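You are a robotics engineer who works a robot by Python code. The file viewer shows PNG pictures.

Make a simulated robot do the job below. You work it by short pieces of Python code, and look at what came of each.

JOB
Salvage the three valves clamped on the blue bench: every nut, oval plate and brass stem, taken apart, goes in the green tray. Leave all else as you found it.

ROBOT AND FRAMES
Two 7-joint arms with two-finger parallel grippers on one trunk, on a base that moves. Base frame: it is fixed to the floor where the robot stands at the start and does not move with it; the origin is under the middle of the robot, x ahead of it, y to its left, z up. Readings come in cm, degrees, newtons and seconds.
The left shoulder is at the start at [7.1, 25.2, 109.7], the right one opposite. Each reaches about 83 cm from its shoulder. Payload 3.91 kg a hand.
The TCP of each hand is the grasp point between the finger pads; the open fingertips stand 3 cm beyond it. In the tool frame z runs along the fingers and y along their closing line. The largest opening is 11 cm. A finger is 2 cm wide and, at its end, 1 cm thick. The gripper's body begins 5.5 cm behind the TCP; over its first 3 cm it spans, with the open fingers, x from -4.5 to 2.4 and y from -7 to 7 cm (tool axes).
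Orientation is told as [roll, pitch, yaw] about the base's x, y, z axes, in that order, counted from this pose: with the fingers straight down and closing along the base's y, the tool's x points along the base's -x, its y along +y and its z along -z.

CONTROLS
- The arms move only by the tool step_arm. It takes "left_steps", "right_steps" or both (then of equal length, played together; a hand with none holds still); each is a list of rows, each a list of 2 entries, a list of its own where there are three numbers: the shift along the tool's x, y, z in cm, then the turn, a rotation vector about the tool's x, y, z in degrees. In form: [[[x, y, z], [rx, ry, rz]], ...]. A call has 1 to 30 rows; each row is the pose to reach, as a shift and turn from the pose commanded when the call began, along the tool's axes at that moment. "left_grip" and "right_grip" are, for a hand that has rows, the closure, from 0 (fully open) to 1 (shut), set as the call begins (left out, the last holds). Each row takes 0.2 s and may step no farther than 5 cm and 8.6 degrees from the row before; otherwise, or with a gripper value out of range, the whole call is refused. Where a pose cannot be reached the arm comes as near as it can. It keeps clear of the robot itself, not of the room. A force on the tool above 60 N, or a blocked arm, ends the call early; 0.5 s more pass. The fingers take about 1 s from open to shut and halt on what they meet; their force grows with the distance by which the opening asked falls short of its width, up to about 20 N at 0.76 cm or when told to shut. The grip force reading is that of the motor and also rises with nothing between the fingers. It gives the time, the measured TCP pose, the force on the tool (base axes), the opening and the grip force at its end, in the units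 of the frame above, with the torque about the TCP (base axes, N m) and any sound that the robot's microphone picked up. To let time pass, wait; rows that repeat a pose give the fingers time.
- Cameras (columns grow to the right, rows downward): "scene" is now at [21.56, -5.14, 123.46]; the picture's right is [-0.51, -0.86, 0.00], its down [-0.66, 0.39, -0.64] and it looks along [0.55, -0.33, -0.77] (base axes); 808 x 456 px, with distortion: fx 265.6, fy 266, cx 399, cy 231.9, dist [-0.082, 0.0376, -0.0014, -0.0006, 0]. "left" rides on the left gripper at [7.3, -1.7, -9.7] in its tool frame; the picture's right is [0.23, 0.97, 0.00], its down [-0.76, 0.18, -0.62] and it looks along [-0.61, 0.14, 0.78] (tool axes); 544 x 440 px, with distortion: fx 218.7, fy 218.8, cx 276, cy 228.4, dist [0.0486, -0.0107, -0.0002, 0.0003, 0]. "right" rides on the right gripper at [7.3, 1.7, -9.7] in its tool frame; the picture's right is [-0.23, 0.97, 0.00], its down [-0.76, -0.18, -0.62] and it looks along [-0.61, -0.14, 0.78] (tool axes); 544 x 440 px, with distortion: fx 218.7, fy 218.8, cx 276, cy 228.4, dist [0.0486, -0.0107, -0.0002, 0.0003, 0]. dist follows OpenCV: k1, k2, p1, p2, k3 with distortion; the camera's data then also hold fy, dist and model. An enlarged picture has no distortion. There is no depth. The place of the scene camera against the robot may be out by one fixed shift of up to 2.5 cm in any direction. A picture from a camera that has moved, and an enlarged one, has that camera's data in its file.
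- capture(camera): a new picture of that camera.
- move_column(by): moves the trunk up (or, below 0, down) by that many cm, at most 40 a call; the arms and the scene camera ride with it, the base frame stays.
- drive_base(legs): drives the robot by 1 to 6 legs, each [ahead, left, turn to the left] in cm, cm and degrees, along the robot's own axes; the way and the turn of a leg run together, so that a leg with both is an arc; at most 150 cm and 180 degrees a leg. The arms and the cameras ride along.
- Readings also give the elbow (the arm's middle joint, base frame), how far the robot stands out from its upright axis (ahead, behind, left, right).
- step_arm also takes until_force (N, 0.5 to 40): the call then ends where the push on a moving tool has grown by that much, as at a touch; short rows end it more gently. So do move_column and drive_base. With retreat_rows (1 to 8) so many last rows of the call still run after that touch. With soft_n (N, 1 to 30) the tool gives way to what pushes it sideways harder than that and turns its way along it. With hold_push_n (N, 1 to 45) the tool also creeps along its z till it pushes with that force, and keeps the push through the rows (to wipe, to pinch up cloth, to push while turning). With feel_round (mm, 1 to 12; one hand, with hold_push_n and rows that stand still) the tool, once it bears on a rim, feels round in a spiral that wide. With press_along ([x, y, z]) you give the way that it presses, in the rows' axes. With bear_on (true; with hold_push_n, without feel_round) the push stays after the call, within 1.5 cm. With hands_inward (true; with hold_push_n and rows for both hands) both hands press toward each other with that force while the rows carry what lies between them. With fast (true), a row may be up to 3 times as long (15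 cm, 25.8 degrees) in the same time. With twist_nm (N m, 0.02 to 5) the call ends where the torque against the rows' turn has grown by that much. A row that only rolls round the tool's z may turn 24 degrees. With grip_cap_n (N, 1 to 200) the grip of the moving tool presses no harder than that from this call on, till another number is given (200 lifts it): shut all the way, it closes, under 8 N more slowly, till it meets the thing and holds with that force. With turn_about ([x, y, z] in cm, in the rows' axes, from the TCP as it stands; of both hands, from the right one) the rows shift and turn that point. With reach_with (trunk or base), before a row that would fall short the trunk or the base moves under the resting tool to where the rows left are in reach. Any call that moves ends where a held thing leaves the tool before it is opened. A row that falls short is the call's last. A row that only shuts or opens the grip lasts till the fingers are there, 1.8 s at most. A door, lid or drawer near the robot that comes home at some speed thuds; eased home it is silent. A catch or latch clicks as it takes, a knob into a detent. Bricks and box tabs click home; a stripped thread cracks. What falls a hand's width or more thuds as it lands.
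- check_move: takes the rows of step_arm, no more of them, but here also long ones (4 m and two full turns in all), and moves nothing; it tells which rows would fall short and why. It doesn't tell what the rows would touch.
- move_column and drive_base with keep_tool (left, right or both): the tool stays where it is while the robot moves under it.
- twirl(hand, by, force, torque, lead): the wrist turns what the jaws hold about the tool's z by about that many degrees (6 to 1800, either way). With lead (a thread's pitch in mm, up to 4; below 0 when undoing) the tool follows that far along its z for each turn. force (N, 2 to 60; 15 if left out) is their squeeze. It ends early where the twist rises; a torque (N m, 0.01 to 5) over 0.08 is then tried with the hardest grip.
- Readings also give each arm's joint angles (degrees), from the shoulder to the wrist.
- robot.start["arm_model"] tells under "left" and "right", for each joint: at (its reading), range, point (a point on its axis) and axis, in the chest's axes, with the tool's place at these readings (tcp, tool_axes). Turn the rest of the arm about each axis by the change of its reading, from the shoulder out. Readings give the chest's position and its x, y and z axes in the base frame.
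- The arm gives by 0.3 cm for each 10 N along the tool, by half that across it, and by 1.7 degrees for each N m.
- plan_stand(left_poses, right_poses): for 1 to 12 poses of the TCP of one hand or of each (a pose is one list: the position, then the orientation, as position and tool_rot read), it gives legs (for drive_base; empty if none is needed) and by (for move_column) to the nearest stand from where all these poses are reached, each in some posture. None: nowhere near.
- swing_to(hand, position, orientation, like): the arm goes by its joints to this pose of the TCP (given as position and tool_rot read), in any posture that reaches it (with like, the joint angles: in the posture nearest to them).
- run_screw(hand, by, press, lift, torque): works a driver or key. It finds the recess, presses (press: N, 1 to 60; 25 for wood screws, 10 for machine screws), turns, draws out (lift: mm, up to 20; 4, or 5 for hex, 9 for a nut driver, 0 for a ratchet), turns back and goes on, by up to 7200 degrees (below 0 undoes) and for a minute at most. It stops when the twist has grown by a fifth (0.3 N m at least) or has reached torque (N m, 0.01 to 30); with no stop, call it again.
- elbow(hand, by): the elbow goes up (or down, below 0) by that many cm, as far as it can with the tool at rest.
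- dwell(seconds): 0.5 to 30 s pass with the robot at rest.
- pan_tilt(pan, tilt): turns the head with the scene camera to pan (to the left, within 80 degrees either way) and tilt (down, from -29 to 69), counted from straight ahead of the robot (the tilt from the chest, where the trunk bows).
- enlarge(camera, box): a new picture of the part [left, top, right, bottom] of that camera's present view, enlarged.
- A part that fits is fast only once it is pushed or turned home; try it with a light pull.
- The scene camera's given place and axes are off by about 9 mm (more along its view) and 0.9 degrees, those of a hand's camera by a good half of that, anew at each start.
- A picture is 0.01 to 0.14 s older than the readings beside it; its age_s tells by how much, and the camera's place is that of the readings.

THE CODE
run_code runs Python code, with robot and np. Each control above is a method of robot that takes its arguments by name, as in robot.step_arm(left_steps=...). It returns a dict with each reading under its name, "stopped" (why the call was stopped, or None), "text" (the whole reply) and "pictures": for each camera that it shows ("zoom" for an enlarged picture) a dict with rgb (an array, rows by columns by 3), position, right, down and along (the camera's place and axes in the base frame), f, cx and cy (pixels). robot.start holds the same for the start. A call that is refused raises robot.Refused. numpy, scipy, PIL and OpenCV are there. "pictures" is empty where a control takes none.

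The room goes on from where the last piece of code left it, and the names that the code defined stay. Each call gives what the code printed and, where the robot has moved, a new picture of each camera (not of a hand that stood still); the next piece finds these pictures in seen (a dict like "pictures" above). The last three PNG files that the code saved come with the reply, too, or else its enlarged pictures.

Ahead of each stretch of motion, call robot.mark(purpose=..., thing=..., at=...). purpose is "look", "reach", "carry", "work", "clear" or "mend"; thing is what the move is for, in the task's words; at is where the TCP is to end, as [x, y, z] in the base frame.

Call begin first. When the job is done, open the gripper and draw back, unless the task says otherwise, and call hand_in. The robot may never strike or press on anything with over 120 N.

Request:
begin()

```text
The code runs in /workdir/runs/start0.
time_s: 0.0
left_position: [49.98, 5.16, 109.25]
left_tool_rot: [0.1, 0.1, 0.1]
left_contact_force: [0.3, -0.9, -0.2]
left_wrist_torque: [-0.01, -0.02, 0.0]
left_width: 11.0
left_grasp_force: 0.1
left_joint angles: [135.4, 17.1, -78.8, 86.1, -75.8, 106.3, -107.4]
left_elbow: [38.49, 32.09, 118.97]
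right_position: [34.78, -35.62, 110.26]
right_tool_rot: [0.0, 0.0, 0.0]
right_contact_force: [0.2, -0.3, 1.2]
right_wrist_torque: [0.0, -0.01, 0.03]
right_width: 11.02
right_grasp_force: 0.0
right_joint angles: [29.6, 118.6, 23.8, 124.1, 126.3, -91.2, 40.7]
right_elbow: [9.91, -53.97, 126.7]
trunk travel left (down, up): [-36.2, 15.3]
robot x, y, heading: [-0.5, 0.34, -0.1]
stands out: [54.6, 30.3, 39.1, 61.9]
chest position: [5.49, -0.06, 110.76]
chest axes: [[0.8665, 0.0, -0.4992], [0.0, 1.0, 0.0], [0.4992, 0.0, 0.8665]]
head pan, tilt: [-30.5, 50.0]
at 0 s; pictures: scene, right, left
```

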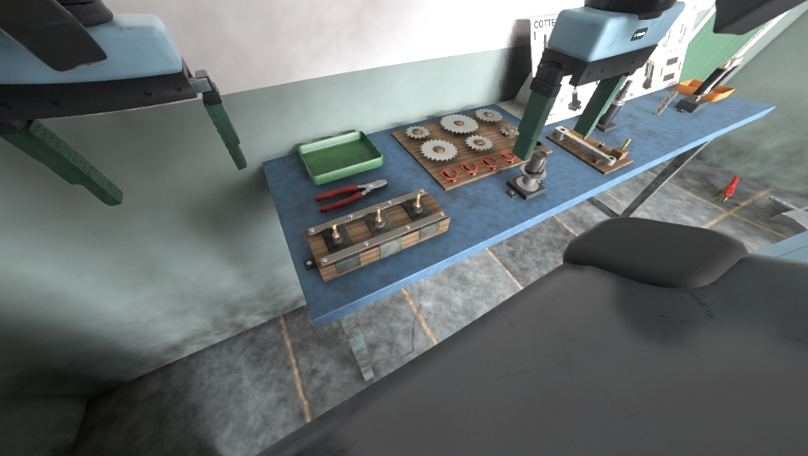

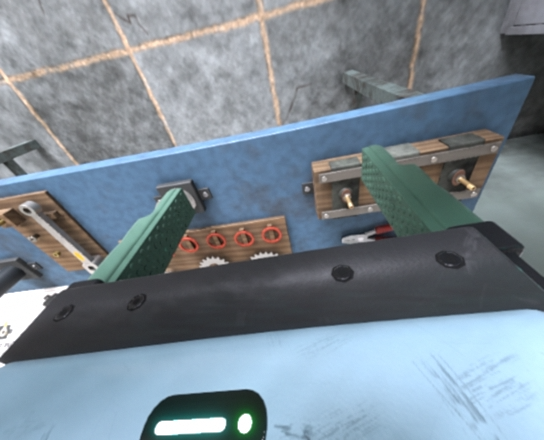

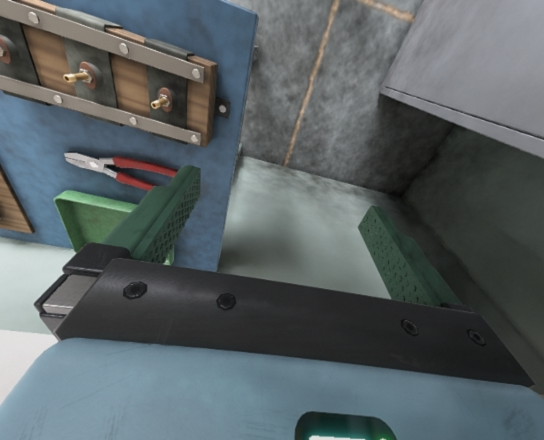

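```python
from PIL import Image
import cv2
print(robot.start.keys())
for k,v in robot.start['pictures'].items():
    print(k,{a:b for a,b in v.items() if a!='rgb'})
print(robot.start['arm_model'])
z1=robot.enlarge(camera='scene',box=[295,180,465,290])
z2=robot.enlarge(camera='left',box=[40,30,200,160])
z3=robot.enlarge(camera='right',box=[420,140,500,210])
print(z1['text']); print({a:b for a,b in z1['pictures']['zoom'].items() if a!='rgb'})
```

```text
dict_keys(['stopped', 'text', 'time_s', 'left_position', 'left_tool_rot', 'left_contact_force', 'left_wrist_torque', 'left_width', 'left_grasp_force', 'left_joint angles', 'left_elbow', 'right_position', 'right_tool_rot', 'right_contact_force', 'right_wrist_torque', 'right_width', 'right_grasp_force', 'right_joint angles', 'right_elbow', 'trunk travel left (down, up)', 'robot x, y, heading', 'stands out', 'chest position', 'chest axes', 'head pan, tilt', 'pictures', 'arm_model'])
scene {'position': array([ 21.56,  -5.14, 123.46]), 'right': array([-0.5071, -0.8619,  0.    ]), 'down': array([-0.6602,  0.3885, -0.6428]), 'along': array([ 0.554 , -0.326 , -0.7661]), 'f': 265.6, 'cx': 399.0, 'cy': 231.9, 'fy': 266.0, 'dist': array([-0.082 ,  0.0376, -0.0014, -0.0006,  0.    ]), 'model': 'radial', 'age_s': 0.031}
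right {'position': array([ 27.38, -33.92, 119.8 ]), 'right': array([0.228 , 0.9737, 0.0017]), 'down': array([ 0.7617, -0.1794,  0.6225]), 'along': array([ 0.6064, -0.1406, -0.7826]), 'f': 218.7, 'cx': 276.0, 'cy': 228.4, 'fy': 218.8, 'dist': array([ 0.0486, -0.0107, -0.0002,  0.0003,  0.    ]), 'model': 'radial', 'age_s': 0.041}
left {'position': array([ 42.74,   3.25, 119.06]), 'right': array([-2.263e-01,  9.740e-01, -9.000e-04]), 'down': array([0.7618, 0.1776, 0.6231]), 'along': array([ 0.607 ,  0.1403, -0.7821]), 'f': 218.7, 'cx': 276.0, 'cy': 228.4, 'fy': 218.8, 'dist': array([ 0.0486, -0.0107, -0.0002,  0.0003,  0.    ]), 'model': 'radial', 'age_s': 0.04}
{'left': {'at': [135.39, 17.06, -78.77, 86.13, -75.78, 106.3, -107.39], 'range': [[-66.0, 170.0], [-23.0, 147.0], [-147.0, 147.0], [2.0, 144.0], [-164.0, 164.0], [-115.0, 115.0], [-172.0, 172.0]], 'point': [[2.0, 18.2, 0.0], [2.0, 25.2, 0.0], [8.7, 28.13, 6.79], [24.54, 32.15, 23.67], [27.6, 24.22, 29.44], [29.87, 5.09, 37.52], [32.62, 5.08, 32.76]], 'axis': [[0.0, -1.0, 0.0], [-0.7119, 0.0, 0.7023], [-0.6714, -0.2934, -0.6805], [0.7383, -0.1861, -0.6482], [-0.1087, 0.9158, -0.3867], [0.8266, 0.2993, 0.4766], [-0.4995, 0.0002, 0.8663]], 'slides': [False, False, False, False, False, False, False], 'tcp': [39.36, 5.08, 21.06], 'tool_axes': [[-0.8663, -0.0005, -0.4995], [-0.0004, 1.0, -0.0004], [0.4995, -0.0002, -0.8663]]}, 'right': {'at': [29.55, 118.58, 23.84, 124.08, 126.26, -91.17, 40.71], 'range': [[-66.0, 170.0], [-23.0, 147.0], [-147.0, 147.0], [2.0, 144.0], [-164.0, 164.0], [-115.0, 115.0], [-172.0, 172.0]], 'point': [[2.0, -18.2, 0.0], [2.0, -25.2, 0.0], [-0.36, -33.97, 4.15], [-3.99, -53.84, 16.13], [2.82, -49.29, 22.33], [16.32, -35.66, 30.61], [19.07, -35.66, 25.85]], 'axis': [[0.0, -1.0, 0.0], [-0.8699, 0.0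, -0.4932], [-0.2359, -0.8782, 0.4162], [-0.7478, 0.4376, 0.4994], [0.6462, 0.6523, 0.3961], [0.5652, -0.7579, 0.3258], [0.4995, 0.0, -0.8663]], 'slides': [False, False, False, False, False, False, False], 'tcp': [25.81, -35.66, 14.15], 'tool_axes': [[-0.8663, -0.0001, -0.4995], [-0.0001, 1.0, 0.0], [0.4995, 0.0, -0.8663]]}}
4.08 times; it has an f, cx and cy of its own
{'position': array([ 21.56,  -5.14, 123.46]), 'right': array([-0.5071, -0.8619,  0.    ]), 'down': array([-0.6602,  0.3885, -0.6428]), 'along': array([ 0.554 , -0.326 , -0.7661]), 'f': 1084.2, 'cx': 483.3, 'cy': 214.2, 'age_s': 0.031}
at 0 s; pictures: 002_zoom.png, 003_zoom.png, 004_zoom.png
```

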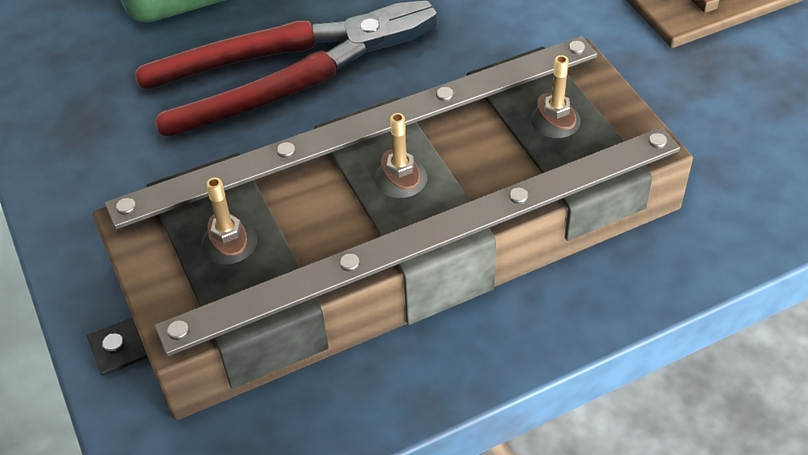

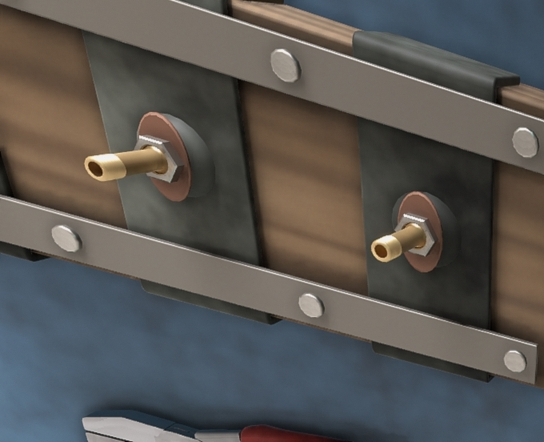

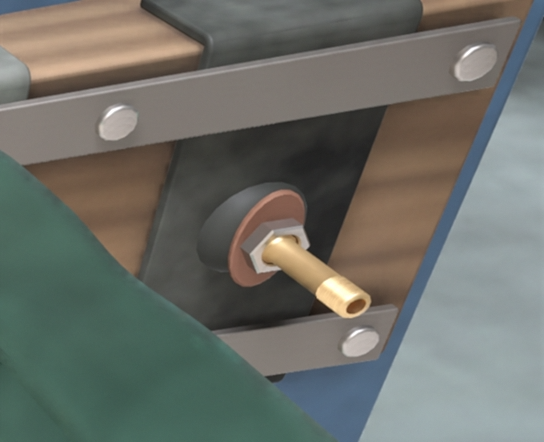

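```python
def zoom(cam,box,name=None):
    p=robot.enlarge(camera=cam,box=[int(round(b)) for b in box])['pictures']['zoom']
    if name: Image.fromarray(p['rgb']).save(name)
    return p
def ray(p,uv):
    K=np.array([[p['f'],0,p['cx']],[0,p.get('fy',p['f']),p['cy']],[0,0,1]])
    d=p.get('dist',None)
    if d is None: d=np.zeros(5)
    x=cv2.undistortPoints(np.array([[uv]],float),K,np.array(d,float))[0,0]
    r=x[0]*np.array(p['right'])+x[1]*np.array(p['down'])+np.array(p['along'])
    return np.array(p['position'],float),r/np.linalg.norm(r)
def proj(p,P):
    K=np.array([[p['f'],0,p['cx']],[0,p.get('fy',p['f']),p['cy']],[0,0,1]])
    d=p.get('dist',None)
    if d is None: d=np.zeros(5)
    P=np.atleast_2d(np.array(P,float))-p['position']
    Q=P@np.array([p['right'],p['down'],p['along']]).T
    return cv2.projectPoints(Q,np.zeros(3),np.zeros(3),K,np.array(d,float))[0][:,0].squeeze()
def tri(obs):
    A=np.zeros((3,3));b=np.zeros(3);rs=[]
    for p,uv in obs:
        o,r=ray(p,uv);M=np.eye(3)-np.outer(r,r);A+=M;b+=M@o;rs.append((o,M))
    X=np.linalg.solve(A,b)
    return X,[round(float(np.linalg.norm(M@(X-o))),3) for o,M in rs]
def onz(p,uv,z):
    o,r=ray(p,uv);return o+r*(z-o[2])/r[2]
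np.set_printoptions(precision=2,suppress=True)
S=z1['pictures']['zoom'];L=z2['pictures']['zoom'];R=z3['pictures']['zoom']
print('tip1',tri([(S,(214,182)),(L,(382,251)),(R,(357,305))]))
print('tip1 LR',tri([(L,(382,251)),(R,(357,305))]))
print('tip1 SL',tri([(S,(214,182)),(L,(382,251))]))
print('tip2',tri([(S,(398,117)),(L,(95,169))]))
print('bolt near left',tri([(S,(177,328)),(L,(526,143)),(R,(477,63))]))
print('bolt far left',tri([(S,(125,205)),(L,(515,361)),(R,(362,342))]))
print('bolt near 2',tri([(S,(349,261)),(L,(285,66)),(R,(119,123))]))
a=zoom('scene',[290,120,410,215],'a.png')
b=zoom('scene',[320,215,400,260],'b.png')
c=zoom('right',[305,160,385,225],'c.png')
```

```text
tip1 (array([50.39, -9.59, 91.05]), [1.352, 0.706, 1.125])
tip1 LR (array([50.35, -9.08, 89.99]), [0.48, 0.48])
tip1 SL (array([50.82, -9.6 , 91.48]), [0.911, 0.911])
tip2 (array([ 50.39, -17.69,  91.5 ]), [0.692, 0.692])
bolt near left (array([46.78, -6.04, 87.85]), [1.539, 0.831, 1.317])
bolt far left (array([54.17, -6.33, 87.75]), [1.397, 0.763, 1.173])
bolt near 2 (array([ 46.54, -13.56,  87.52]), [1.43, 0.606, 1.271])
at 0 s; pictures: a.png, b.png, c.png
```

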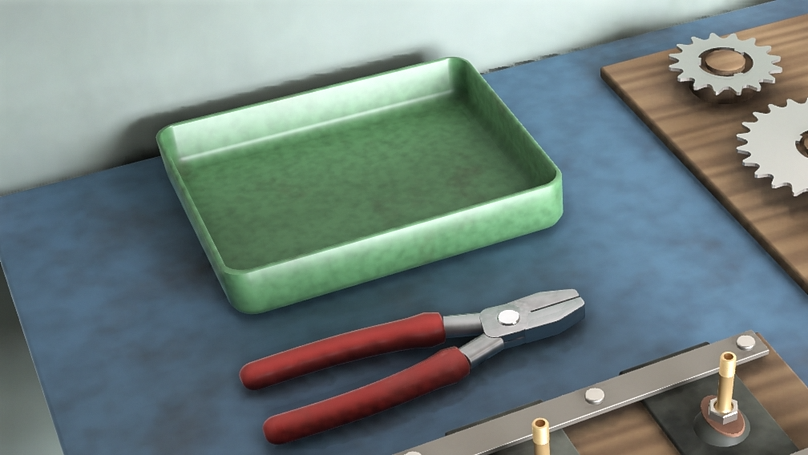

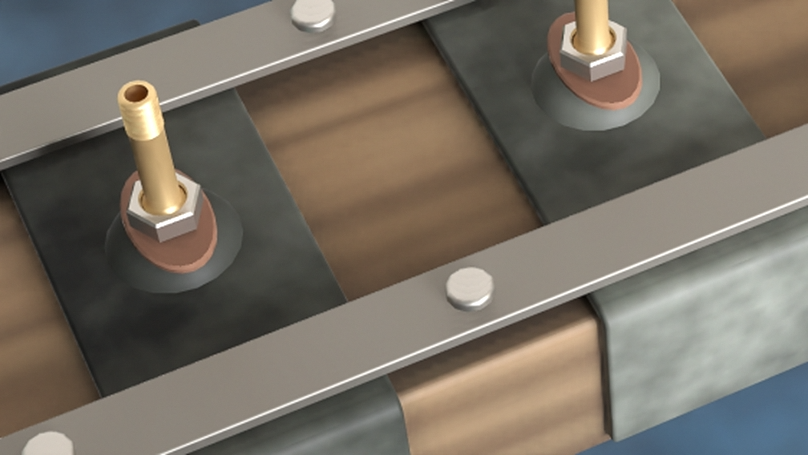

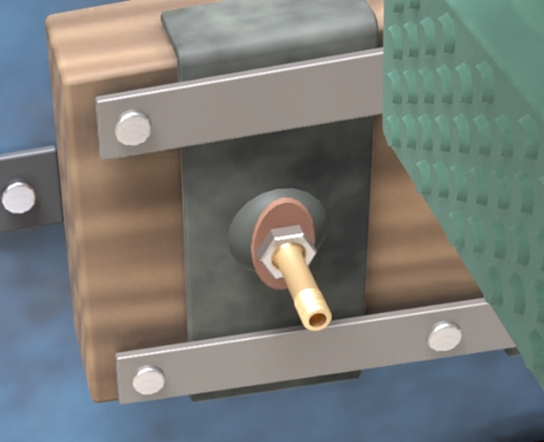

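```python
R3=c
f1=zoom('right',[150,175,210,224],'a.png')
f2=zoom('right',[345,135,405,184],'b.png')
R0=robot.start['pictures']['right']
print('tip3',tri([(S,(561,59)),(R3,(318,320))]))
Rm=zoom('right',[300,115,510,285],'c.png')
```

```text
tip3 (array([ 49.73, -26.33,  90.84]), [1.097, 1.097])
at 0 s; pictures: a.png, b.png, c.png
```

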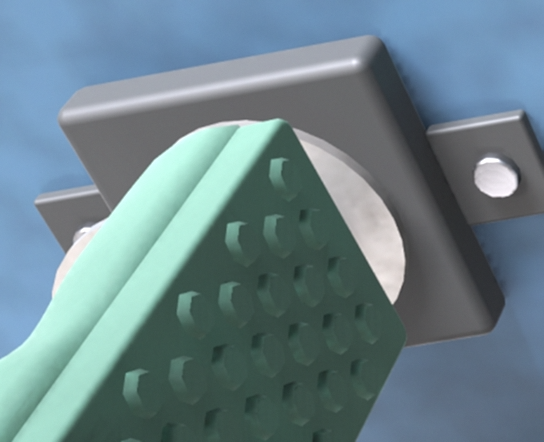

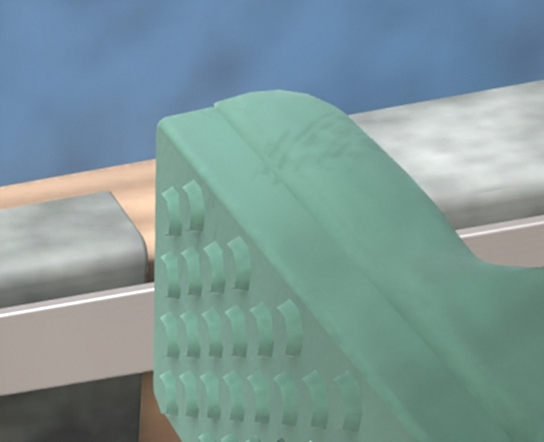

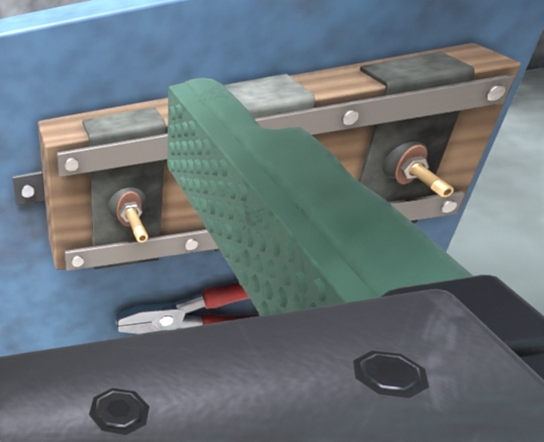

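```python
from scipy.spatial.transform import Rotation as Rot
R00=np.diag([-1.,1,-1])
def Rtool(rpy): return Rot.from_euler('xyz',rpy,degrees=True).as_matrix()@R00
st=robot.start
def t2b(s,P,h='right'): return np.array(s[h+'_position'])+np.array(P)@Rtool(s[h+'_tool_rot']).T
for p,sg in((f1,-1),(f2,1)):
    print(proj(p,t2b(st,[[1,sg*5.5,3],[-1,sg*5.5,3]])))
def rows_to(p0,R0_,wps,step=4.0,astep=8.0):
    # wps: list of (pos,rpy)
    rows=[];pp=np.array(p0,float);Rp=R0_
    for pos,rpy in wps:
        pos=np.array(pos,float);R1=Rtool(rpy)
        rv=Rot.from_matrix(Rp.T@R1).as_rotvec()
        n=max(1,int(np.ceil(max(np.linalg.norm(pos-pp)/step,np.degrees(np.linalg.norm(rv))/astep))))
        for i in range(1,n+1):
            q=pp+(pos-pp)*i/n;Rq=Rp@Rot.from_rotvec(rv*i/n).as_matrix()
            rows.append([(R0_.T@(q-p0)).tolist(),np.degrees(Rot.from_matrix(R0_.T@Rq).as_rotvec()).tolist()])
        pp=pos;Rp=R1
    return rows
p0=np.array(st['right_position']);Rr=Rtool(st['right_tool_rot'])
for wps in ([([49.5,-26,98],[0,0,0]),([49.5,-26,90],[0,0,0])],[([49.5,-26,98],[0,0,0]),([70,-18,95],[0,0,0]),([70,-18,86],[0,0,0])],[([49.5,-9,98],[0,0,0]),([49.5,-9,90],[0,0,0])]):
    print(robot.check_move(right_steps=rows_to(p0,Rr,wps))['text'])
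```

```text
[[380.81 259.63]
 [494.85 466.23]]
[[162.11 291.72]
 [159.69 548.67]]
every row is in reach
right hand would fall short: row 10, 11, 12, 13, 14, 15 (row 10: joint 2 at its end (1 is at the shoulder); short by 3.0 cm and 0.0 degrees; another posture of the arm reaches the last pose; with reach_with the robot looks for a place from which the rows are in reach)
right hand would fall short: row 8, 9, 10, 11 (row 8: joint 2 at its end (1 is at the shoulder); short by 0.7 cm and 0.0 degrees; another posture of the arm reaches the last pose; with reach_with the robot looks for a place from which the rows are in reach)
at 0 s; pictures: scene
```

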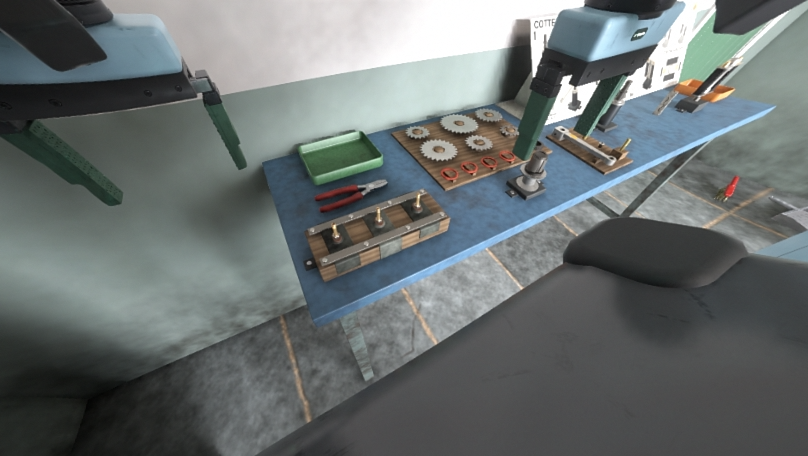

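```python
from scipy.optimize import least_squares
def fk(h,q,s=st,pts=False):
    m=robot.start['arm_model'][h];Rc=np.eye(3);t=np.zeros(3);P=[]
    C=np.array(s['chest axes']).T;c0=np.array(s['chest position'])
    for i in range(7):
        a=np.array(m['axis'][i]);a=a/np.linalg.norm(a);p=np.array(m['point'][i])
        P.append(C@(Rc@p+t)+c0)
        Ri=Rot.from_rotvec(a*np.radians(q[i]-m['at'][i])).as_matrix()
        t=Rc@(p-Ri@p)+t;Rc=Rc@Ri
    pos=C@(Rc@np.array(m['tcp'])+t)+c0;Rt=C@Rc@np.array(m['tool_axes']).T
    return (pos,Rt,np.array(P)) if pts else (pos,Rt)
print(fk('right',st['right_joint angles']))
def ik(h,pos,rpy,q0,s=st,w=0.003):
    rg=np.array(robot.start['arm_model'][h]['range'])
    def r(q):
        p,Rt=fk(h,q,s);return np.r_[p-pos,np.degrees(Rot.from_matrix(Rtool(rpy).T@Rt).as_rotvec())*.5,w*(q-q0)]
    o=least_squares(r,np.clip(q0,rg[:,0]+1,rg[:,1]-1),bounds=(rg[:,0],rg[:,1]))
    return o.x,np.linalg.norm(o.fun[:6])
for uv in [(160,130),(463,56),(565,176),(233,277)]:
    print(onz(a,uv,86.5))
tg=[[49.5,-26,98],[49.5,-26,90],[49.5,-9,90],[49.5,-9,98],[68,-18,96],[68,-18,86]]
for q0 in ([29.6,118.6,23.8,124.1,126.3,-91.2,40.7],[90,60,-40,100,110,-80,40],[100,45,-60,90,110,-80,40],[120,30,-70,90,100,-90,40]):
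    print(q0)
    for t_ in tg:
        q,e=ik('right',np.array(t_),[0,0,0],np.array(q0,float));print(t_,q.round(0),round(e,2),fk('right',q,pts=True)[2][3])
print(robot.plan_stand(right_poses=[t_+[0,0,0] for t_ in tg])['text'])
```

```text
(array([ 34.89, -35.72, 110.14]), array([[-1., -0., -0.],
       [-0.,  1., -0.],
       [ 0., -0., -1.]]))
[ 85.53 -13.12  86.5 ]
[ 84.24 -30.34  86.5 ]
[ 70.83 -29.76  86.5 ]
[ 71.54 -12.44  86.5 ]
[29.6, 118.6, 23.8, 124.1, 126.3, -91.2, 40.7]
[49.5, -26, 98] [-11. 144.  35. 107. 124. -63.  43.] 0.0 [ 27.26 -43.51 129.3 ]
[49.5, -26, 90] [-20. 145.  33. 109. 116. -54.  48.] 0.0 [ 30.29 -43.22 125.95]
[49.5, -9, 90] [-61. 147.  90. 107.  89. -86.  74.] 2.88 [ 36.76 -40.86 109.24]
[49.5, -9, 98] [-50. 147.  90. 106.  99. -89.  73.] 3.07 [ 36.33 -40.86 114.8 ]
[68, -18, 96] [-55. 147.  90.  75.  93. -86.  42.] 6.69 [ 36.66 -40.86 112.32]
[68, -18, 86] [-65. 147.  90.  75.  86. -79.  42.] 6.68 [ 36.67 -40.86 107.32]
[90, 60, -40, 100, 110, -80, 40]
[49.5, -26, 98] [ 107.   48.  -60.  107.   87. -112.   56.] 0.0 [ 31.22 -48.14 105.66]
[49.5, -26, 90] [  98.   49.  -62.  109.   79. -104.   55.] 0.0 [ 29.76 -48.67 101.98]
[49.5, -9, 90] [ 104.   25.  -71.  101.   78. -104.   72.] 0.0 [ 37.68 -36.68 102.14]
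[49.5, -9, 98] [ 113.   24.  -69.  100.   87. -109.   74.] 0.0 [ 38.69 -36.16 107.09]
[68, -18, 96] [ 119.   14.  -73.   45.   77. -101.   30.] 0.01 [ 40.22 -30.48 109.94]
[68, -18, 86] [110.  14. -75.  45.  74. -92.  29.] 0.01 [ 39.83 -30.62 104.79]
[100, 45, -60, 90, 110, -80, 40]
[49.5, -26, 98] [ 114.   50.  -70.  107.   91. -106.   57.] 0.0 [ 30.73 -48.96 108.44]
[49.5, -26, 90] [106.  51. -73. 109.  83. -98.  55.] 0.0 [ 29.8  -49.41 104.94]
[49.5, -9, 90] [111.  26. -80. 101.  83. -97.  74.] 0.0 [ 38.03 -37.43 105.38]
[49.5, -9, 98] [ 120.   26.  -77.  100.   92. -103.   74.] 0.0 [ 38.49 -37.02 110.2 ]
[68, -18, 96] [122.  15. -82.  45.  86. -97.  30.] 0.0 [ 40.14 -30.78 111.36]
[68, -18, 86] [113.  15. -84.  45.  83. -88.  30.] 0.0 [ 39.97 -30.88 106.27]
[120, 30, -70, 90, 100, -90, 40]
[49.5, -26, 98] [ 120.   51.  -77.  107.   94. -102.   56.] 0.0 [ 30.4  -49.31 110.33]
[49.5, -26, 90] [112.  52. -81. 109.  86. -94.  56.] 0.0 [ 29.83 -49.71 107.01]
[49.5, -9, 90] [114.  27. -84. 101.  86. -94.  74.] 0.0 [ 38.14 -37.63 107.02]
[49.5, -9, 98] [ 123.   26.  -81.  100.   94. -100.   74.] 0.0 [ 38.34 -37.28 111.67]
[68, -18, 96] [123.  15. -84.  45.  87. -97.  30.] 0.0 [ 40.12 -30.81 111.62]
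[68, -18, 86] [114.  15. -86.  45.  84. -88.  30.] 0.0 [ 40.   -30.9  106.56]
legs: [[15.0, 7.5, 0.0]]
by: 0.0
at 0 s; pictures: scene
```

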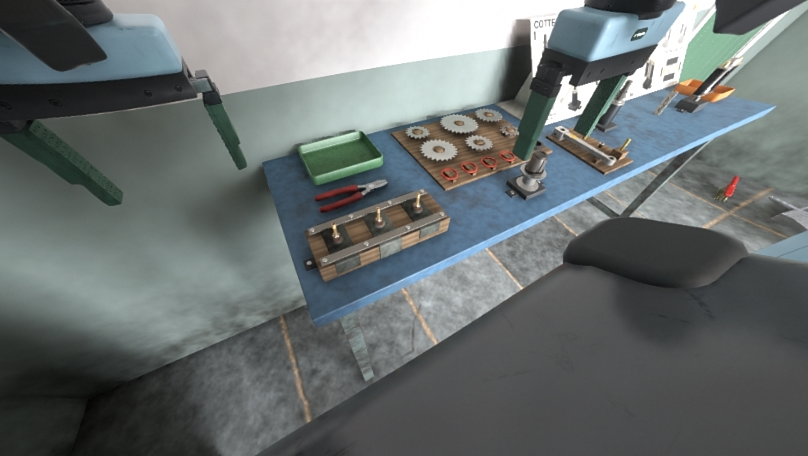

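```python
S0=st['pictures']['scene'];L0=st['pictures']['left']
print('cab',tri([(L0,(380,91)),(R0,(502,32))]))
print('foot',onz(S0,(368,381),0),onz(R0,(346,76),2),tri([(S0,(368,379)),(R0,(346,76))]))
print('bench corner',tri([(S0,(312,321)),(L0,(257,13)),(R0,(534,77))]),tri([(L0,(257,13)),(R0,(534,77))]))
print('tray corner',tri([(a,(562,176)),(L0,(55,197))]))
lt=zoom('left',[30,130,230,292],'a.png')
lc=zoom('left',[244,0,544,243],'b.png')
sc=zoom('scene',[230,250,590,453],'c.png')
```

```text
cab (array([44.94, 52.24,  2.28]), [1.465, 1.465])
foot [47.06 -5.07  0.  ] [42.99 -6.02  2.  ] (array([44.57, -6.06,  5.33]), [2.109, 2.109])
bench corner (array([40.11, -0.56, 83.32]), [1.746, 0.94, 1.587]) (array([39.55,  0.41, 81.33]), [0.533, 0.533])
tray corner (array([ 70.96, -29.43,  85.87]), [0.589, 0.589])
at 0 s; pictures: a.png, b.png, c.png
```

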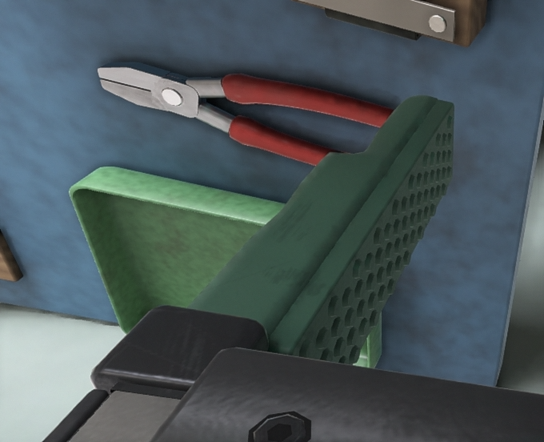

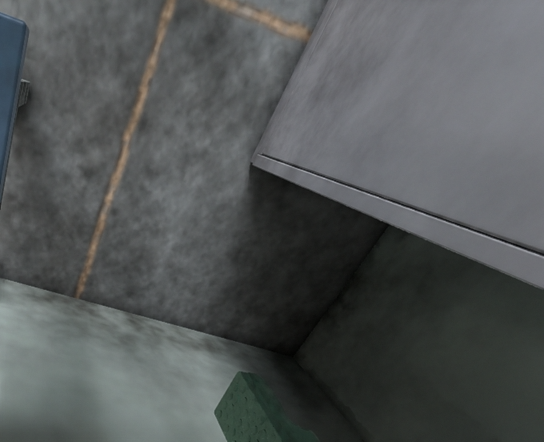

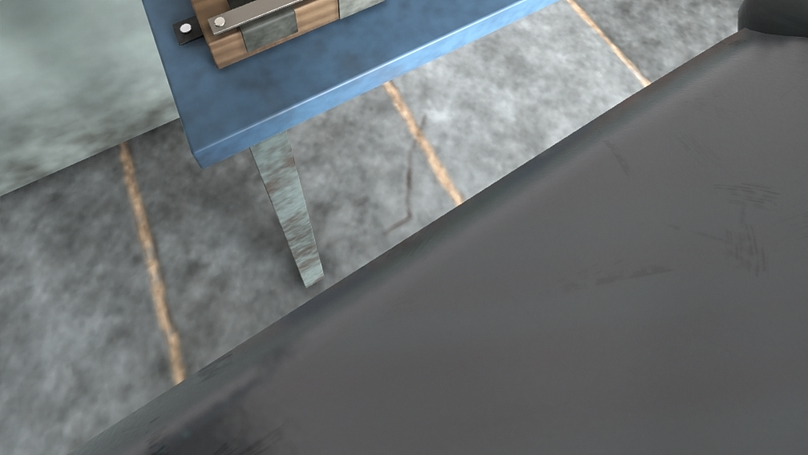

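```python
robot.mark(purpose='reach',thing='nut of the right valve',at=[42.8,-30.6,110.3])
s=robot.drive_base(legs=[[8,5,0]]);print(s['text'])
Rb=zoom('right',[240,70,400,200],'a.png')
Rb2=zoom('right',[400,70,520,167],'b.png')
sB=s
```

```text
time_s: 1.7
left_position: [58.12, 10.12, 109.33]
left_tool_rot: [0.1, 0.1, 0.1]
left_contact_force: [0.4, -0.1, 0.4]
left_wrist_torque: [0.01, 0.0, -0.01]
left_width: 11.0
left_grasp_force: 0.0
left_joint angles: [135.4, 17.1, -78.8, 86.1, -75.8, 106.3, -107.4]
left_elbow: [46.84, 37.12, 119.24]
right_position: [43.01, -30.64, 110.2]
right_tool_rot: [0.0, 0.0, 0.0]
right_contact_force: [0.4, 0.2, 0.1]
right_wrist_torque: [0.01, 0.02, 0.0]
right_width: 11.02
right_grasp_force: 0.0
right_joint angles: [29.6, 118.6, 23.8, 124.1, 126.3, -91.2, 40.7]
right_elbow: [18.15, -48.64, 126.45]
trunk travel left (down, up): [-36.2, 15.3]
robot x, y, heading: [8.06, 4.81, 0.0]
stands out: [54.6, 30.4, 39.1, 61.9]
chest position: [13.44, 4.96, 110.82]
chest axes: [[0.8667, 0.0002, -0.4989], [0.0, 1.0, 0.0002], [0.4989, -0.0002, 0.8667]]
head pan, tilt: [-30.5, 50.0]
at 2 s; pictures: scene, right, left, a.png, b.png
```

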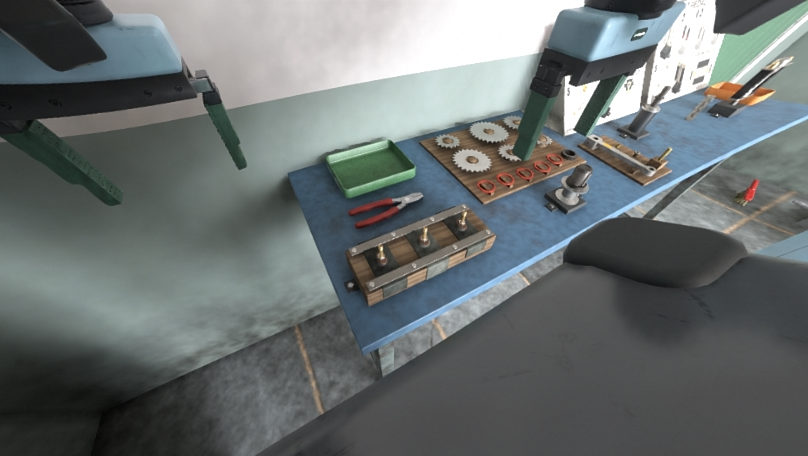

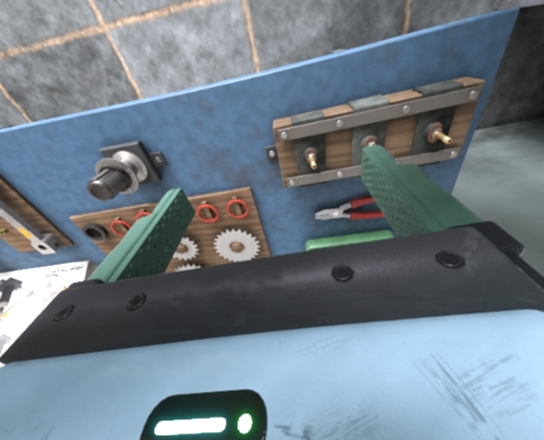

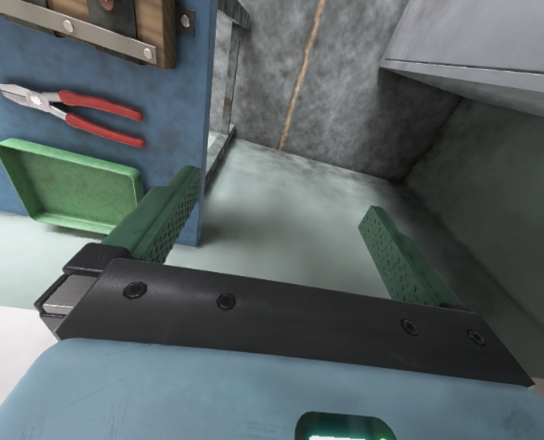

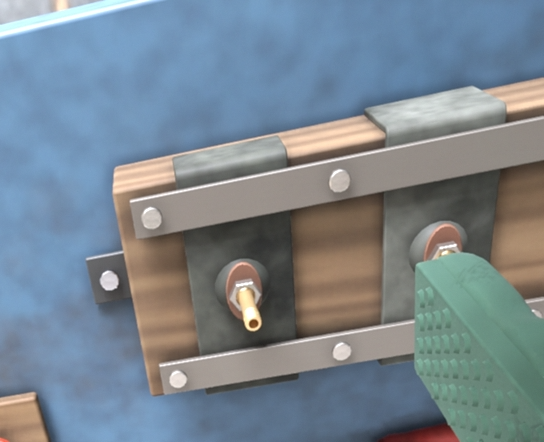

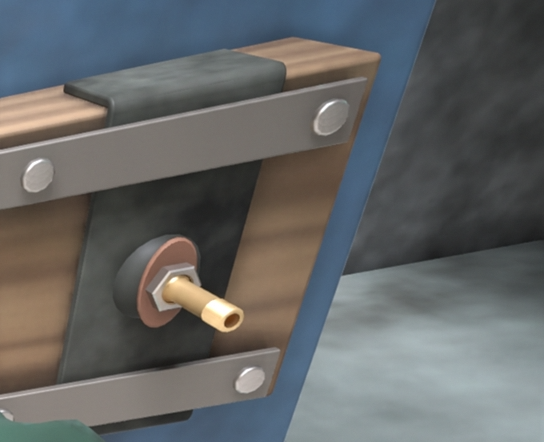

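```python
print('tip3',tri([(R3,(318,320)),(Rb,(253,324))]))
print('tip1',tri([(R,(357,305)),(Rb2,(232,321))]))
print('bolts',tri([(R3,(133,128)),(Rb,(151,218))]),tri([(R3,(148,381)),(Rb,(178,380))]),tri([(R,(477,63)),(Rb2,(332,117))]))
SB=seen['scene'];LB=seen['left'];RB=seen['right']
v3=zoom('scene',[432,200,496,236],'a.png')
r3=zoom('right',[291,140,331,172],'b.png')
v12=zoom('scene',[355,218,455,274],'c.png')
for yaw in (-30,0,30):
  for t_ in [[49.5,-26,99],[49.5,-26,90],[49.5,-9,90],[76,-21,88]]:
    q,e=ik('right',np.array(t_),[0,0,yaw],np.array([110,45,-75,90,90,-90,50.]),s=sB);print(yaw,t_,q.round(0),round(e,2),fk('right',q,sB,pts=True)[2][3])
```

```text
tip3 (array([ 49.01, -26.54,  90.05]), [0.081, 0.081])
tip1 (array([49.81, -9.1 , 89.98]), [0.026, 0.026])
bolts (array([ 44.93, -29.9 ,  86.5 ]), [0.086, 0.086]) (array([ 52.82, -30.17,  86.16]), [0.088, 0.088]) (array([45.85, -5.64, 86.82]), [0.008, 0.008])
-30 [49.5, -26, 99] [ 118.   66.  -72.  123.   98. -104.   88.] 0.0 [ 31.17 -49.57 110.18]
-30 [49.5, -26, 90] [107.  68. -77. 125.  87. -94.  87.] 0.0 [ 30.15 -49.98 107.12]
-30 [49.5, -9, 90] [109.  39. -80. 122.  85. -98. 112.] 0.0 [ 42.55 -38.84 105.25]
-30 [76, -21, 88] [114.  24. -82.  48.  82. -91.  54.] 0.0 [ 46.74 -30.83 106.96]
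0 [49.5, -26, 99] [ 117.   66.  -71.  123.   98. -104.   58.] 0.0 [ 31.22 -49.55 110.  ]
0 [49.5, -26, 90] [107.  68. -77. 125.  87. -94.  57.] 0.0 [ 30.16 -49.99 107.18]
0 [49.5, -9, 90] [110.  39. -80. 122.  85. -97.  83.] 0.0 [ 42.57 -38.88 105.56]
0 [76, -21, 88] [114.  24. -82.  48.  82. -91.  24.] 0.0 [ 46.74 -30.84 107.08]
30 [49.5, -26, 99] [ 116.   66.  -70.  123.   98. -105.   28.] 0.0 [ 31.26 -49.52 109.82]
30 [49.5, -26, 90] [108.  68. -77. 125.  87. -94.  27.] 0.0 [ 30.16 -49.99 107.24]
30 [49.5, -9, 90] [111.  39. -81. 122.  86. -96.  53.] 0.0 [ 42.59 -38.92 105.83]
30 [76, -21, 88] [114.  24. -83.  48.  83. -90.  -6.] 0.0 [ 46.74 -30.85 107.18]
at 2 s; pictures: a.png, b.png, c.png
```

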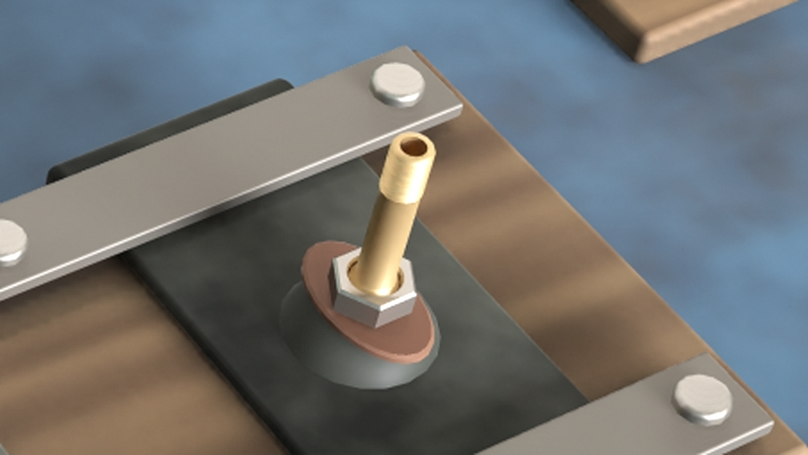

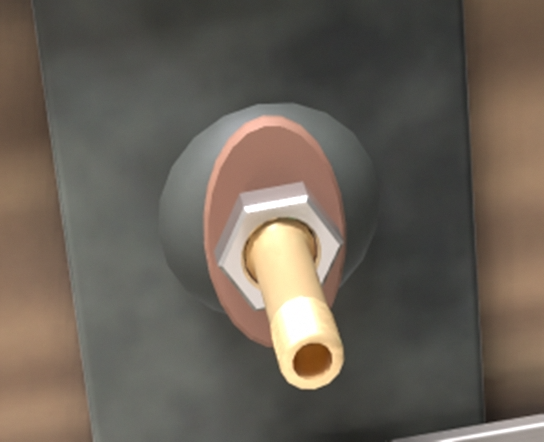

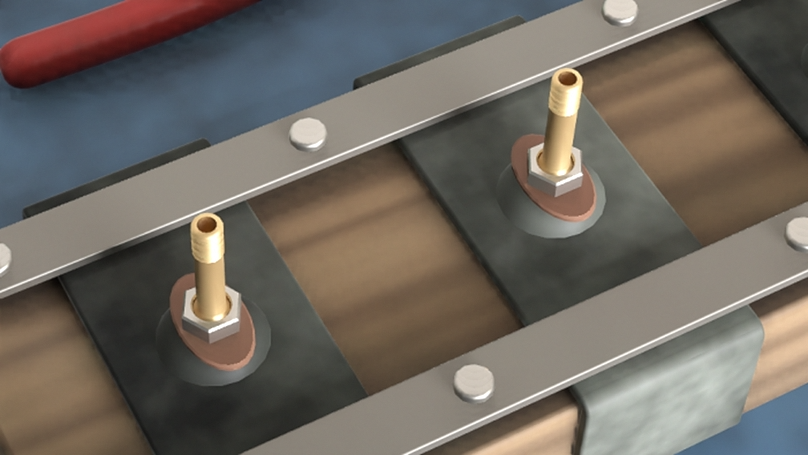

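```python
def hexfit(p,uvs,z):
    P=np.array([onz(p,uv,z)[:2] for uv in uvs])
    A=np.c_[2*P,np.ones(len(P))];c_=np.linalg.lstsq(A,(P**2).sum(1),rcond=None)[0]
    cc=c_[:2];r=np.sqrt(c_[2]+cc@cc)
    an=np.arctan2(*(P-cc).T[::-1]);ph=np.degrees(np.angle(np.exp(6j*an).mean()))/6
    # vertex at ph -> flat normals ph+30 (mod 60); closing line yaw+90 -> yaw = ph (mod 60)
    return cc,round(r*np.sqrt(3),2),round(ph,1)
print(hexfit(r3,[(244,208),(307,200),(341,243),(219,266)],87.2))
print(hexfit(v3,[(333,260),(336,292),(378,310),(416,293),(410,261)],88))
print(hexfit(v12,[(185,291),(183,318),(211,331),(239,315),(238,291)],88))
print(hexfit(v12,[(530,148),(528,172),(555,184),(582,170),(580,148)],88))
q0=np.array(sB['right_joint angles']);q1,_=ik('right',np.array([49,-26.4,98]),[0,0,28],np.array([116,66,-74,123,98,-102,28.]),s=sB)
for t_ in np.linspace(0,1,9):
    p,Rt,P=fk('right',q0+(q1-q0)*t_,sB,True);print(p,Rt[:,2],P[3])
print(q1)
```

```text
(array([ 49.  , -26.56]), np.float64(1.18), np.float64(27.1))
(array([ 51.57, -26.26]), np.float64(1.12), np.float64(27.7))
(array([ 52.45, -10.21]), np.float64(1.1), np.float64(-28.4))
(array([ 52.02, -18.27]), np.float64(1.11), np.float64(29.1))
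[ 42.84 -30.7  110.2 ] [-0. -0. -1.] [ 18.02 -48.88 126.79]
[ 42.21 -34.07 108.72] [ 0.02  0.05 -1.  ] [ 15.63 -50.81 123.3 ]
[ 41.94 -35.98 106.53] [ 0.03  0.11 -0.99] [ 14.61 -52.25 119.39]
[ 42.26 -36.43 104.04] [ 0.03  0.16 -0.99] [ 15.01 -53.16 115.52]
[ 43.18 -35.57 101.69] [ 0.02  0.2  -0.98] [ 16.71 -53.53 112.16]
[ 44.52 -33.71  99.81] [-0.    0.21 -0.98] [ 19.49 -53.37 109.69]
[ 46.06 -31.26  98.57] [-0.02  0.18 -0.98] [ 22.98 -52.7  108.42]
[ 47.59 -28.67  97.98] [-0.02  0.11 -0.99] [ 26.75 -51.55 108.51]
[ 49.  -26.4  98. ] [ 0.  0. -1.] [ 30.38 -49.99 109.98]
[ 117.27   67.92  -73.04  124.63   97.52 -102.48   29.38]
at 2 s; pictures: none, as the robot has not moved
```

```python
robot.mark(purpose='reach',thing='nut of the right valve',at=[49,-26.5,98])
s=robot.swing_to(hand='right',position=[49,-26.5,98],orientation=[0,0,28],like=q1.tolist());print(s['text'])
sC=s
RC=robot.capture(camera='right')['pictures']['right']
def zat(cam,P,w,name=None):
    p=robot.capture(camera=cam)['pictures'][cam];u,v=proj(p,P);H,W=p['rgb'].shape[:2];h=w*H/W
    u=np.clip(u,w/2,W-w/2);v=np.clip(v,h/2,H-h/2)
    return zoom(cam,[u-w/2,v-h/2,u+w/2,v+h/2],name)
rc3=zat('right',[49,-26.5,88.5],70,'a.png')
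rc2=zat('right',[49.4,-17.8,88.5],70,'b.png')
rc1=zat('right',[49.8,-9.1,88.5],70,'c.png')
```

```text
time_s: 5.5
left_position: [58.17, 10.15, 109.32]
left_tool_rot: [0.1, 0.1, 0.1]
left_contact_force: [-0.4, -0.1, -0.9]
left_wrist_torque: [0.0, -0.02, 0.0]
left_width: 11.0
left_grasp_force: 0.0
left_joint angles: [135.3, 17.1, -78.8, 86.2, -75.8, 106.2, -107.4]
left_elbow: [46.56, 37.19, 119.02]
right_position: [49.04, -26.55, 97.97]
right_tool_rot: [0.0, -0.1, 28.1]
right_contact_force: [-0.1, -0.6, -0.1]
right_wrist_torque: [0.03, 0.0, -0.01]
right_width: 11.02
right_grasp_force: 0.0
right_joint angles: [114.4, 67.9, -69.7, 124.8, 97.0, -103.5, 29.3]
right_elbow: [30.32, -50.02, 109.44]
trunk travel left (down, up): [-36.2, 15.3]
robot x, y, heading: [8.08, 4.82, 0.0]
stands out: [54.6, 30.3, 39.1, 62.2]
chest position: [13.49, 5.0, 110.86]
chest axes: [[0.8668, 0.0001, -0.4986], [-0.0001, 1.0, 0.0], [0.4986, 0.0, 0.8668]]
head pan, tilt: [-30.5, 50.0]
at 6 s; pictures: scene, right, a.png, b.png, c.png
```

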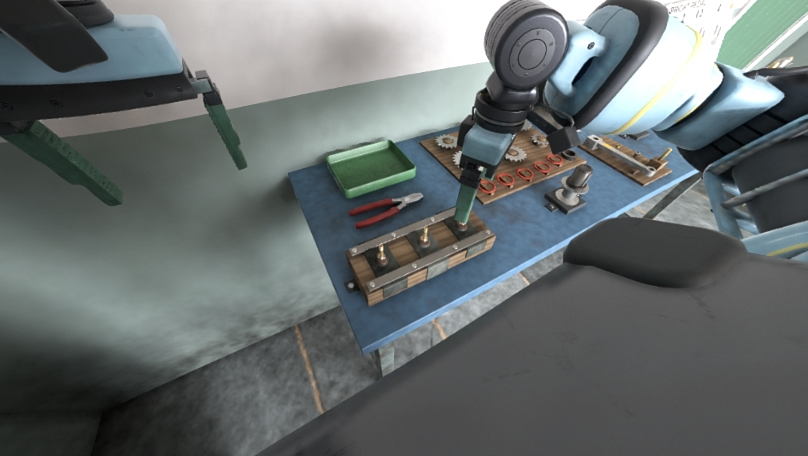

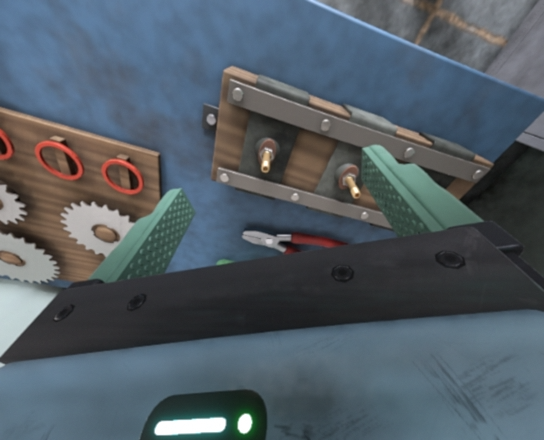

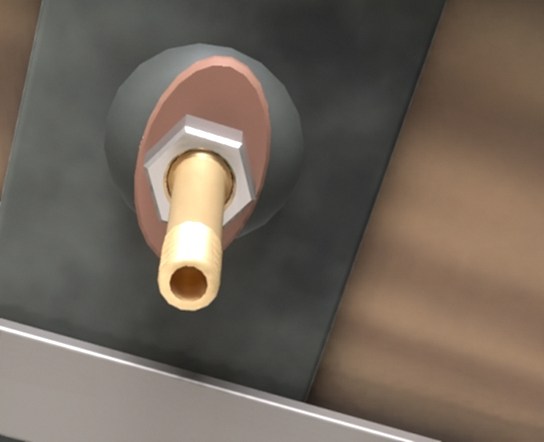

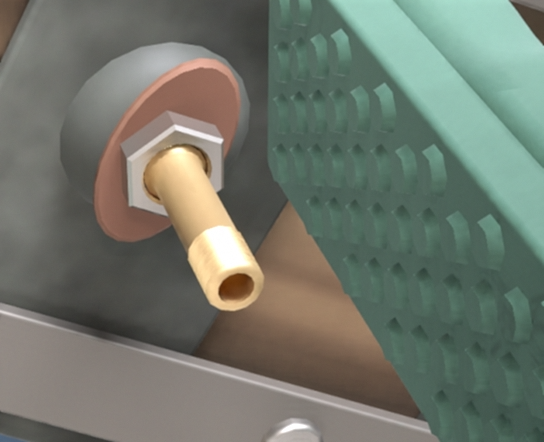

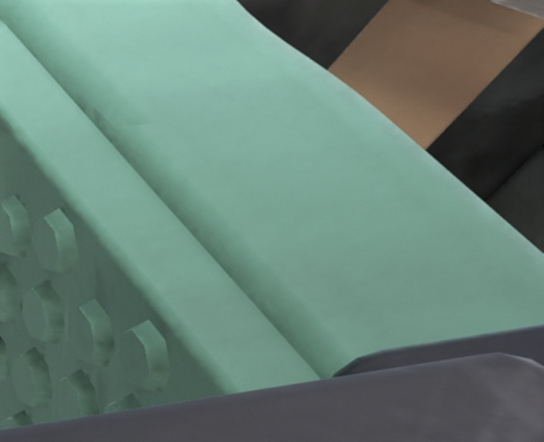

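```python
cmd=[np.array([49,-26.5,98.]),[0,0,28]]
def brief(s):
    print({k:s[k] for k in ('time_s','stopped','right_position','right_tool_rot','right_contact_force','right_wrist_torque','right_width','right_grasp_force','right_joint angles')})
    for l in s['text'].split('\n'):
        if not l.startswith(('left_','right_','time_s','trunk travel','robot x','stands out','chest','head pan')): print('  >',l)
def go(wps,w=None,step=4.0,astep=8.0,hold=0,**kw):
    global s,cmd
    rows=rows_to(cmd[0],Rtool(cmd[1]),wps,step,astep);rows+= [rows[-1]]*hold
    if w is not None: kw['right_grip']=float(np.clip(1-w/11,0,1))
    s=robot.step_arm(right_steps=rows,**kw)
    if s['stopped'] or 'hold_push_n' in kw or 'soft_n' in kw: cmd=[np.array(s['right_position']),list(s['right_tool_rot'])]
    else: cmd=[np.array(wps[-1][0],float),list(wps[-1][1])]
    brief(s);return s
print(tri([(R3,(318,320)),(r3,(312,359)),(rc3,(189,283))]))
robot.mark(purpose='reach',thing='nut of the right valve',at=[49,-26.5,94.8])
go([([49,-26.5,94.8],[0,0,28])],w=2.8,step=0.8)
sD=s
rd=zat('right',[49,-26.5,90.3],110,'a.png')
```

```text
(array([ 48.84, -26.86,  90.55]), [0.348, 0.245, 0.581])
{'time_s': 6.9, 'stopped': None, 'right_position': [49.04, -26.45, 94.82], 'right_tool_rot': [0.0, -0.1, 28.1], 'right_contact_force': [0.1, -0.4, 0.0], 'right_wrist_torque': [0.0, 0.0, 0.01], 'right_width': 2.8, 'right_grasp_force': 0.1, 'right_joint angles': [110.4, 68.7, -71.3, 125.9, 92.9, -99.9, 28.8]}
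  > right joints allow a turn about the tool's z of: [140.0, -200.0]
at 7 s; pictures: scene, right, a.png
```

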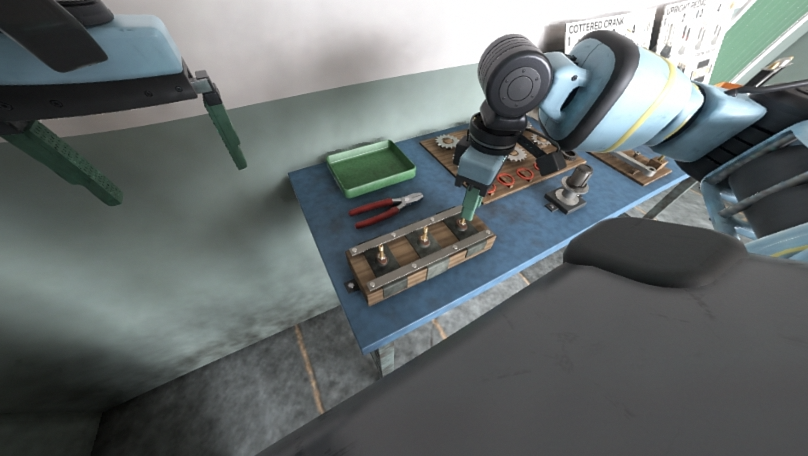

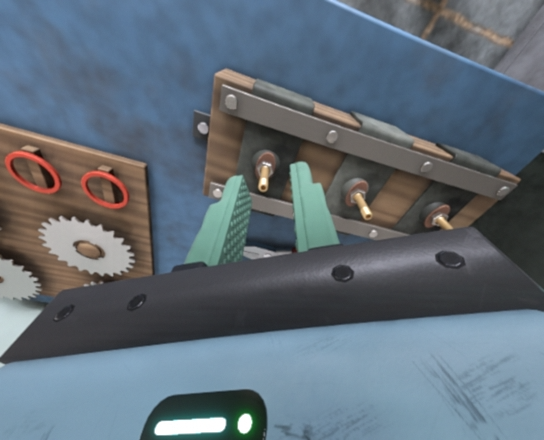

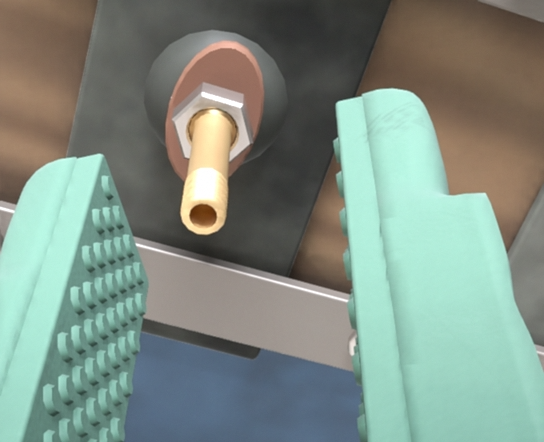

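```python
RD=seen['right']
rd_a=zoom('right',[190,85,350,214],'a.png')
rd_b=zoom('right',[325,150,455,255],'b.png')
rd_c=zoom('right',[410,150,530,247],'c.png')
```

```text
at 7 s; pictures: a.png, b.png, c.png
```

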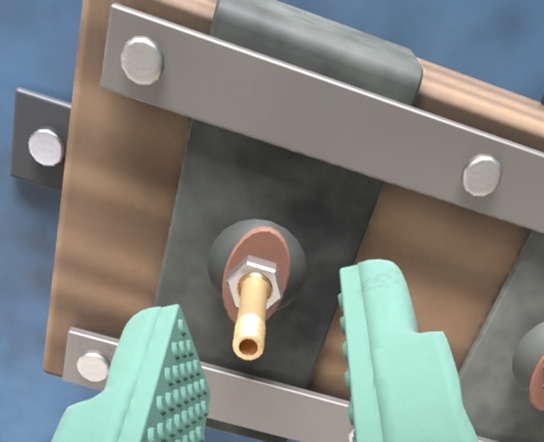

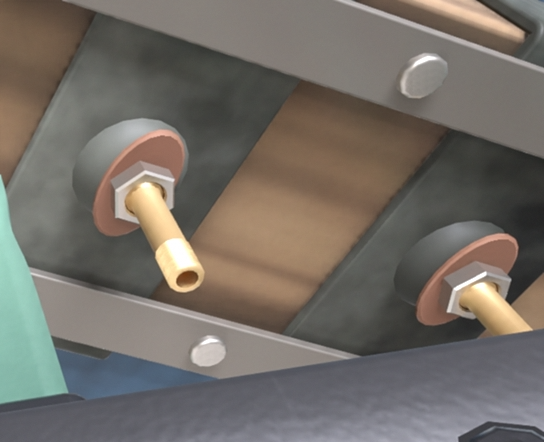

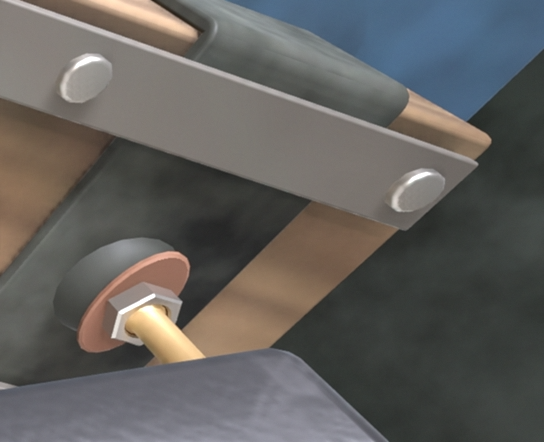

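```python
def crop(p,box,k,name):
    im=cv2.resize(p['rgb'][box[1]:box[3],box[0]:box[2]],None,fx=k,fy=k,interpolation=cv2.INTER_CUBIC);Image.fromarray(im).save(name)
crop(RC,[200,80,490,230],4,'a.png')
crop(RB,[260,80,490,200],4,'b.png')
```

```text
at 7 s; pictures: a.png, b.png
```

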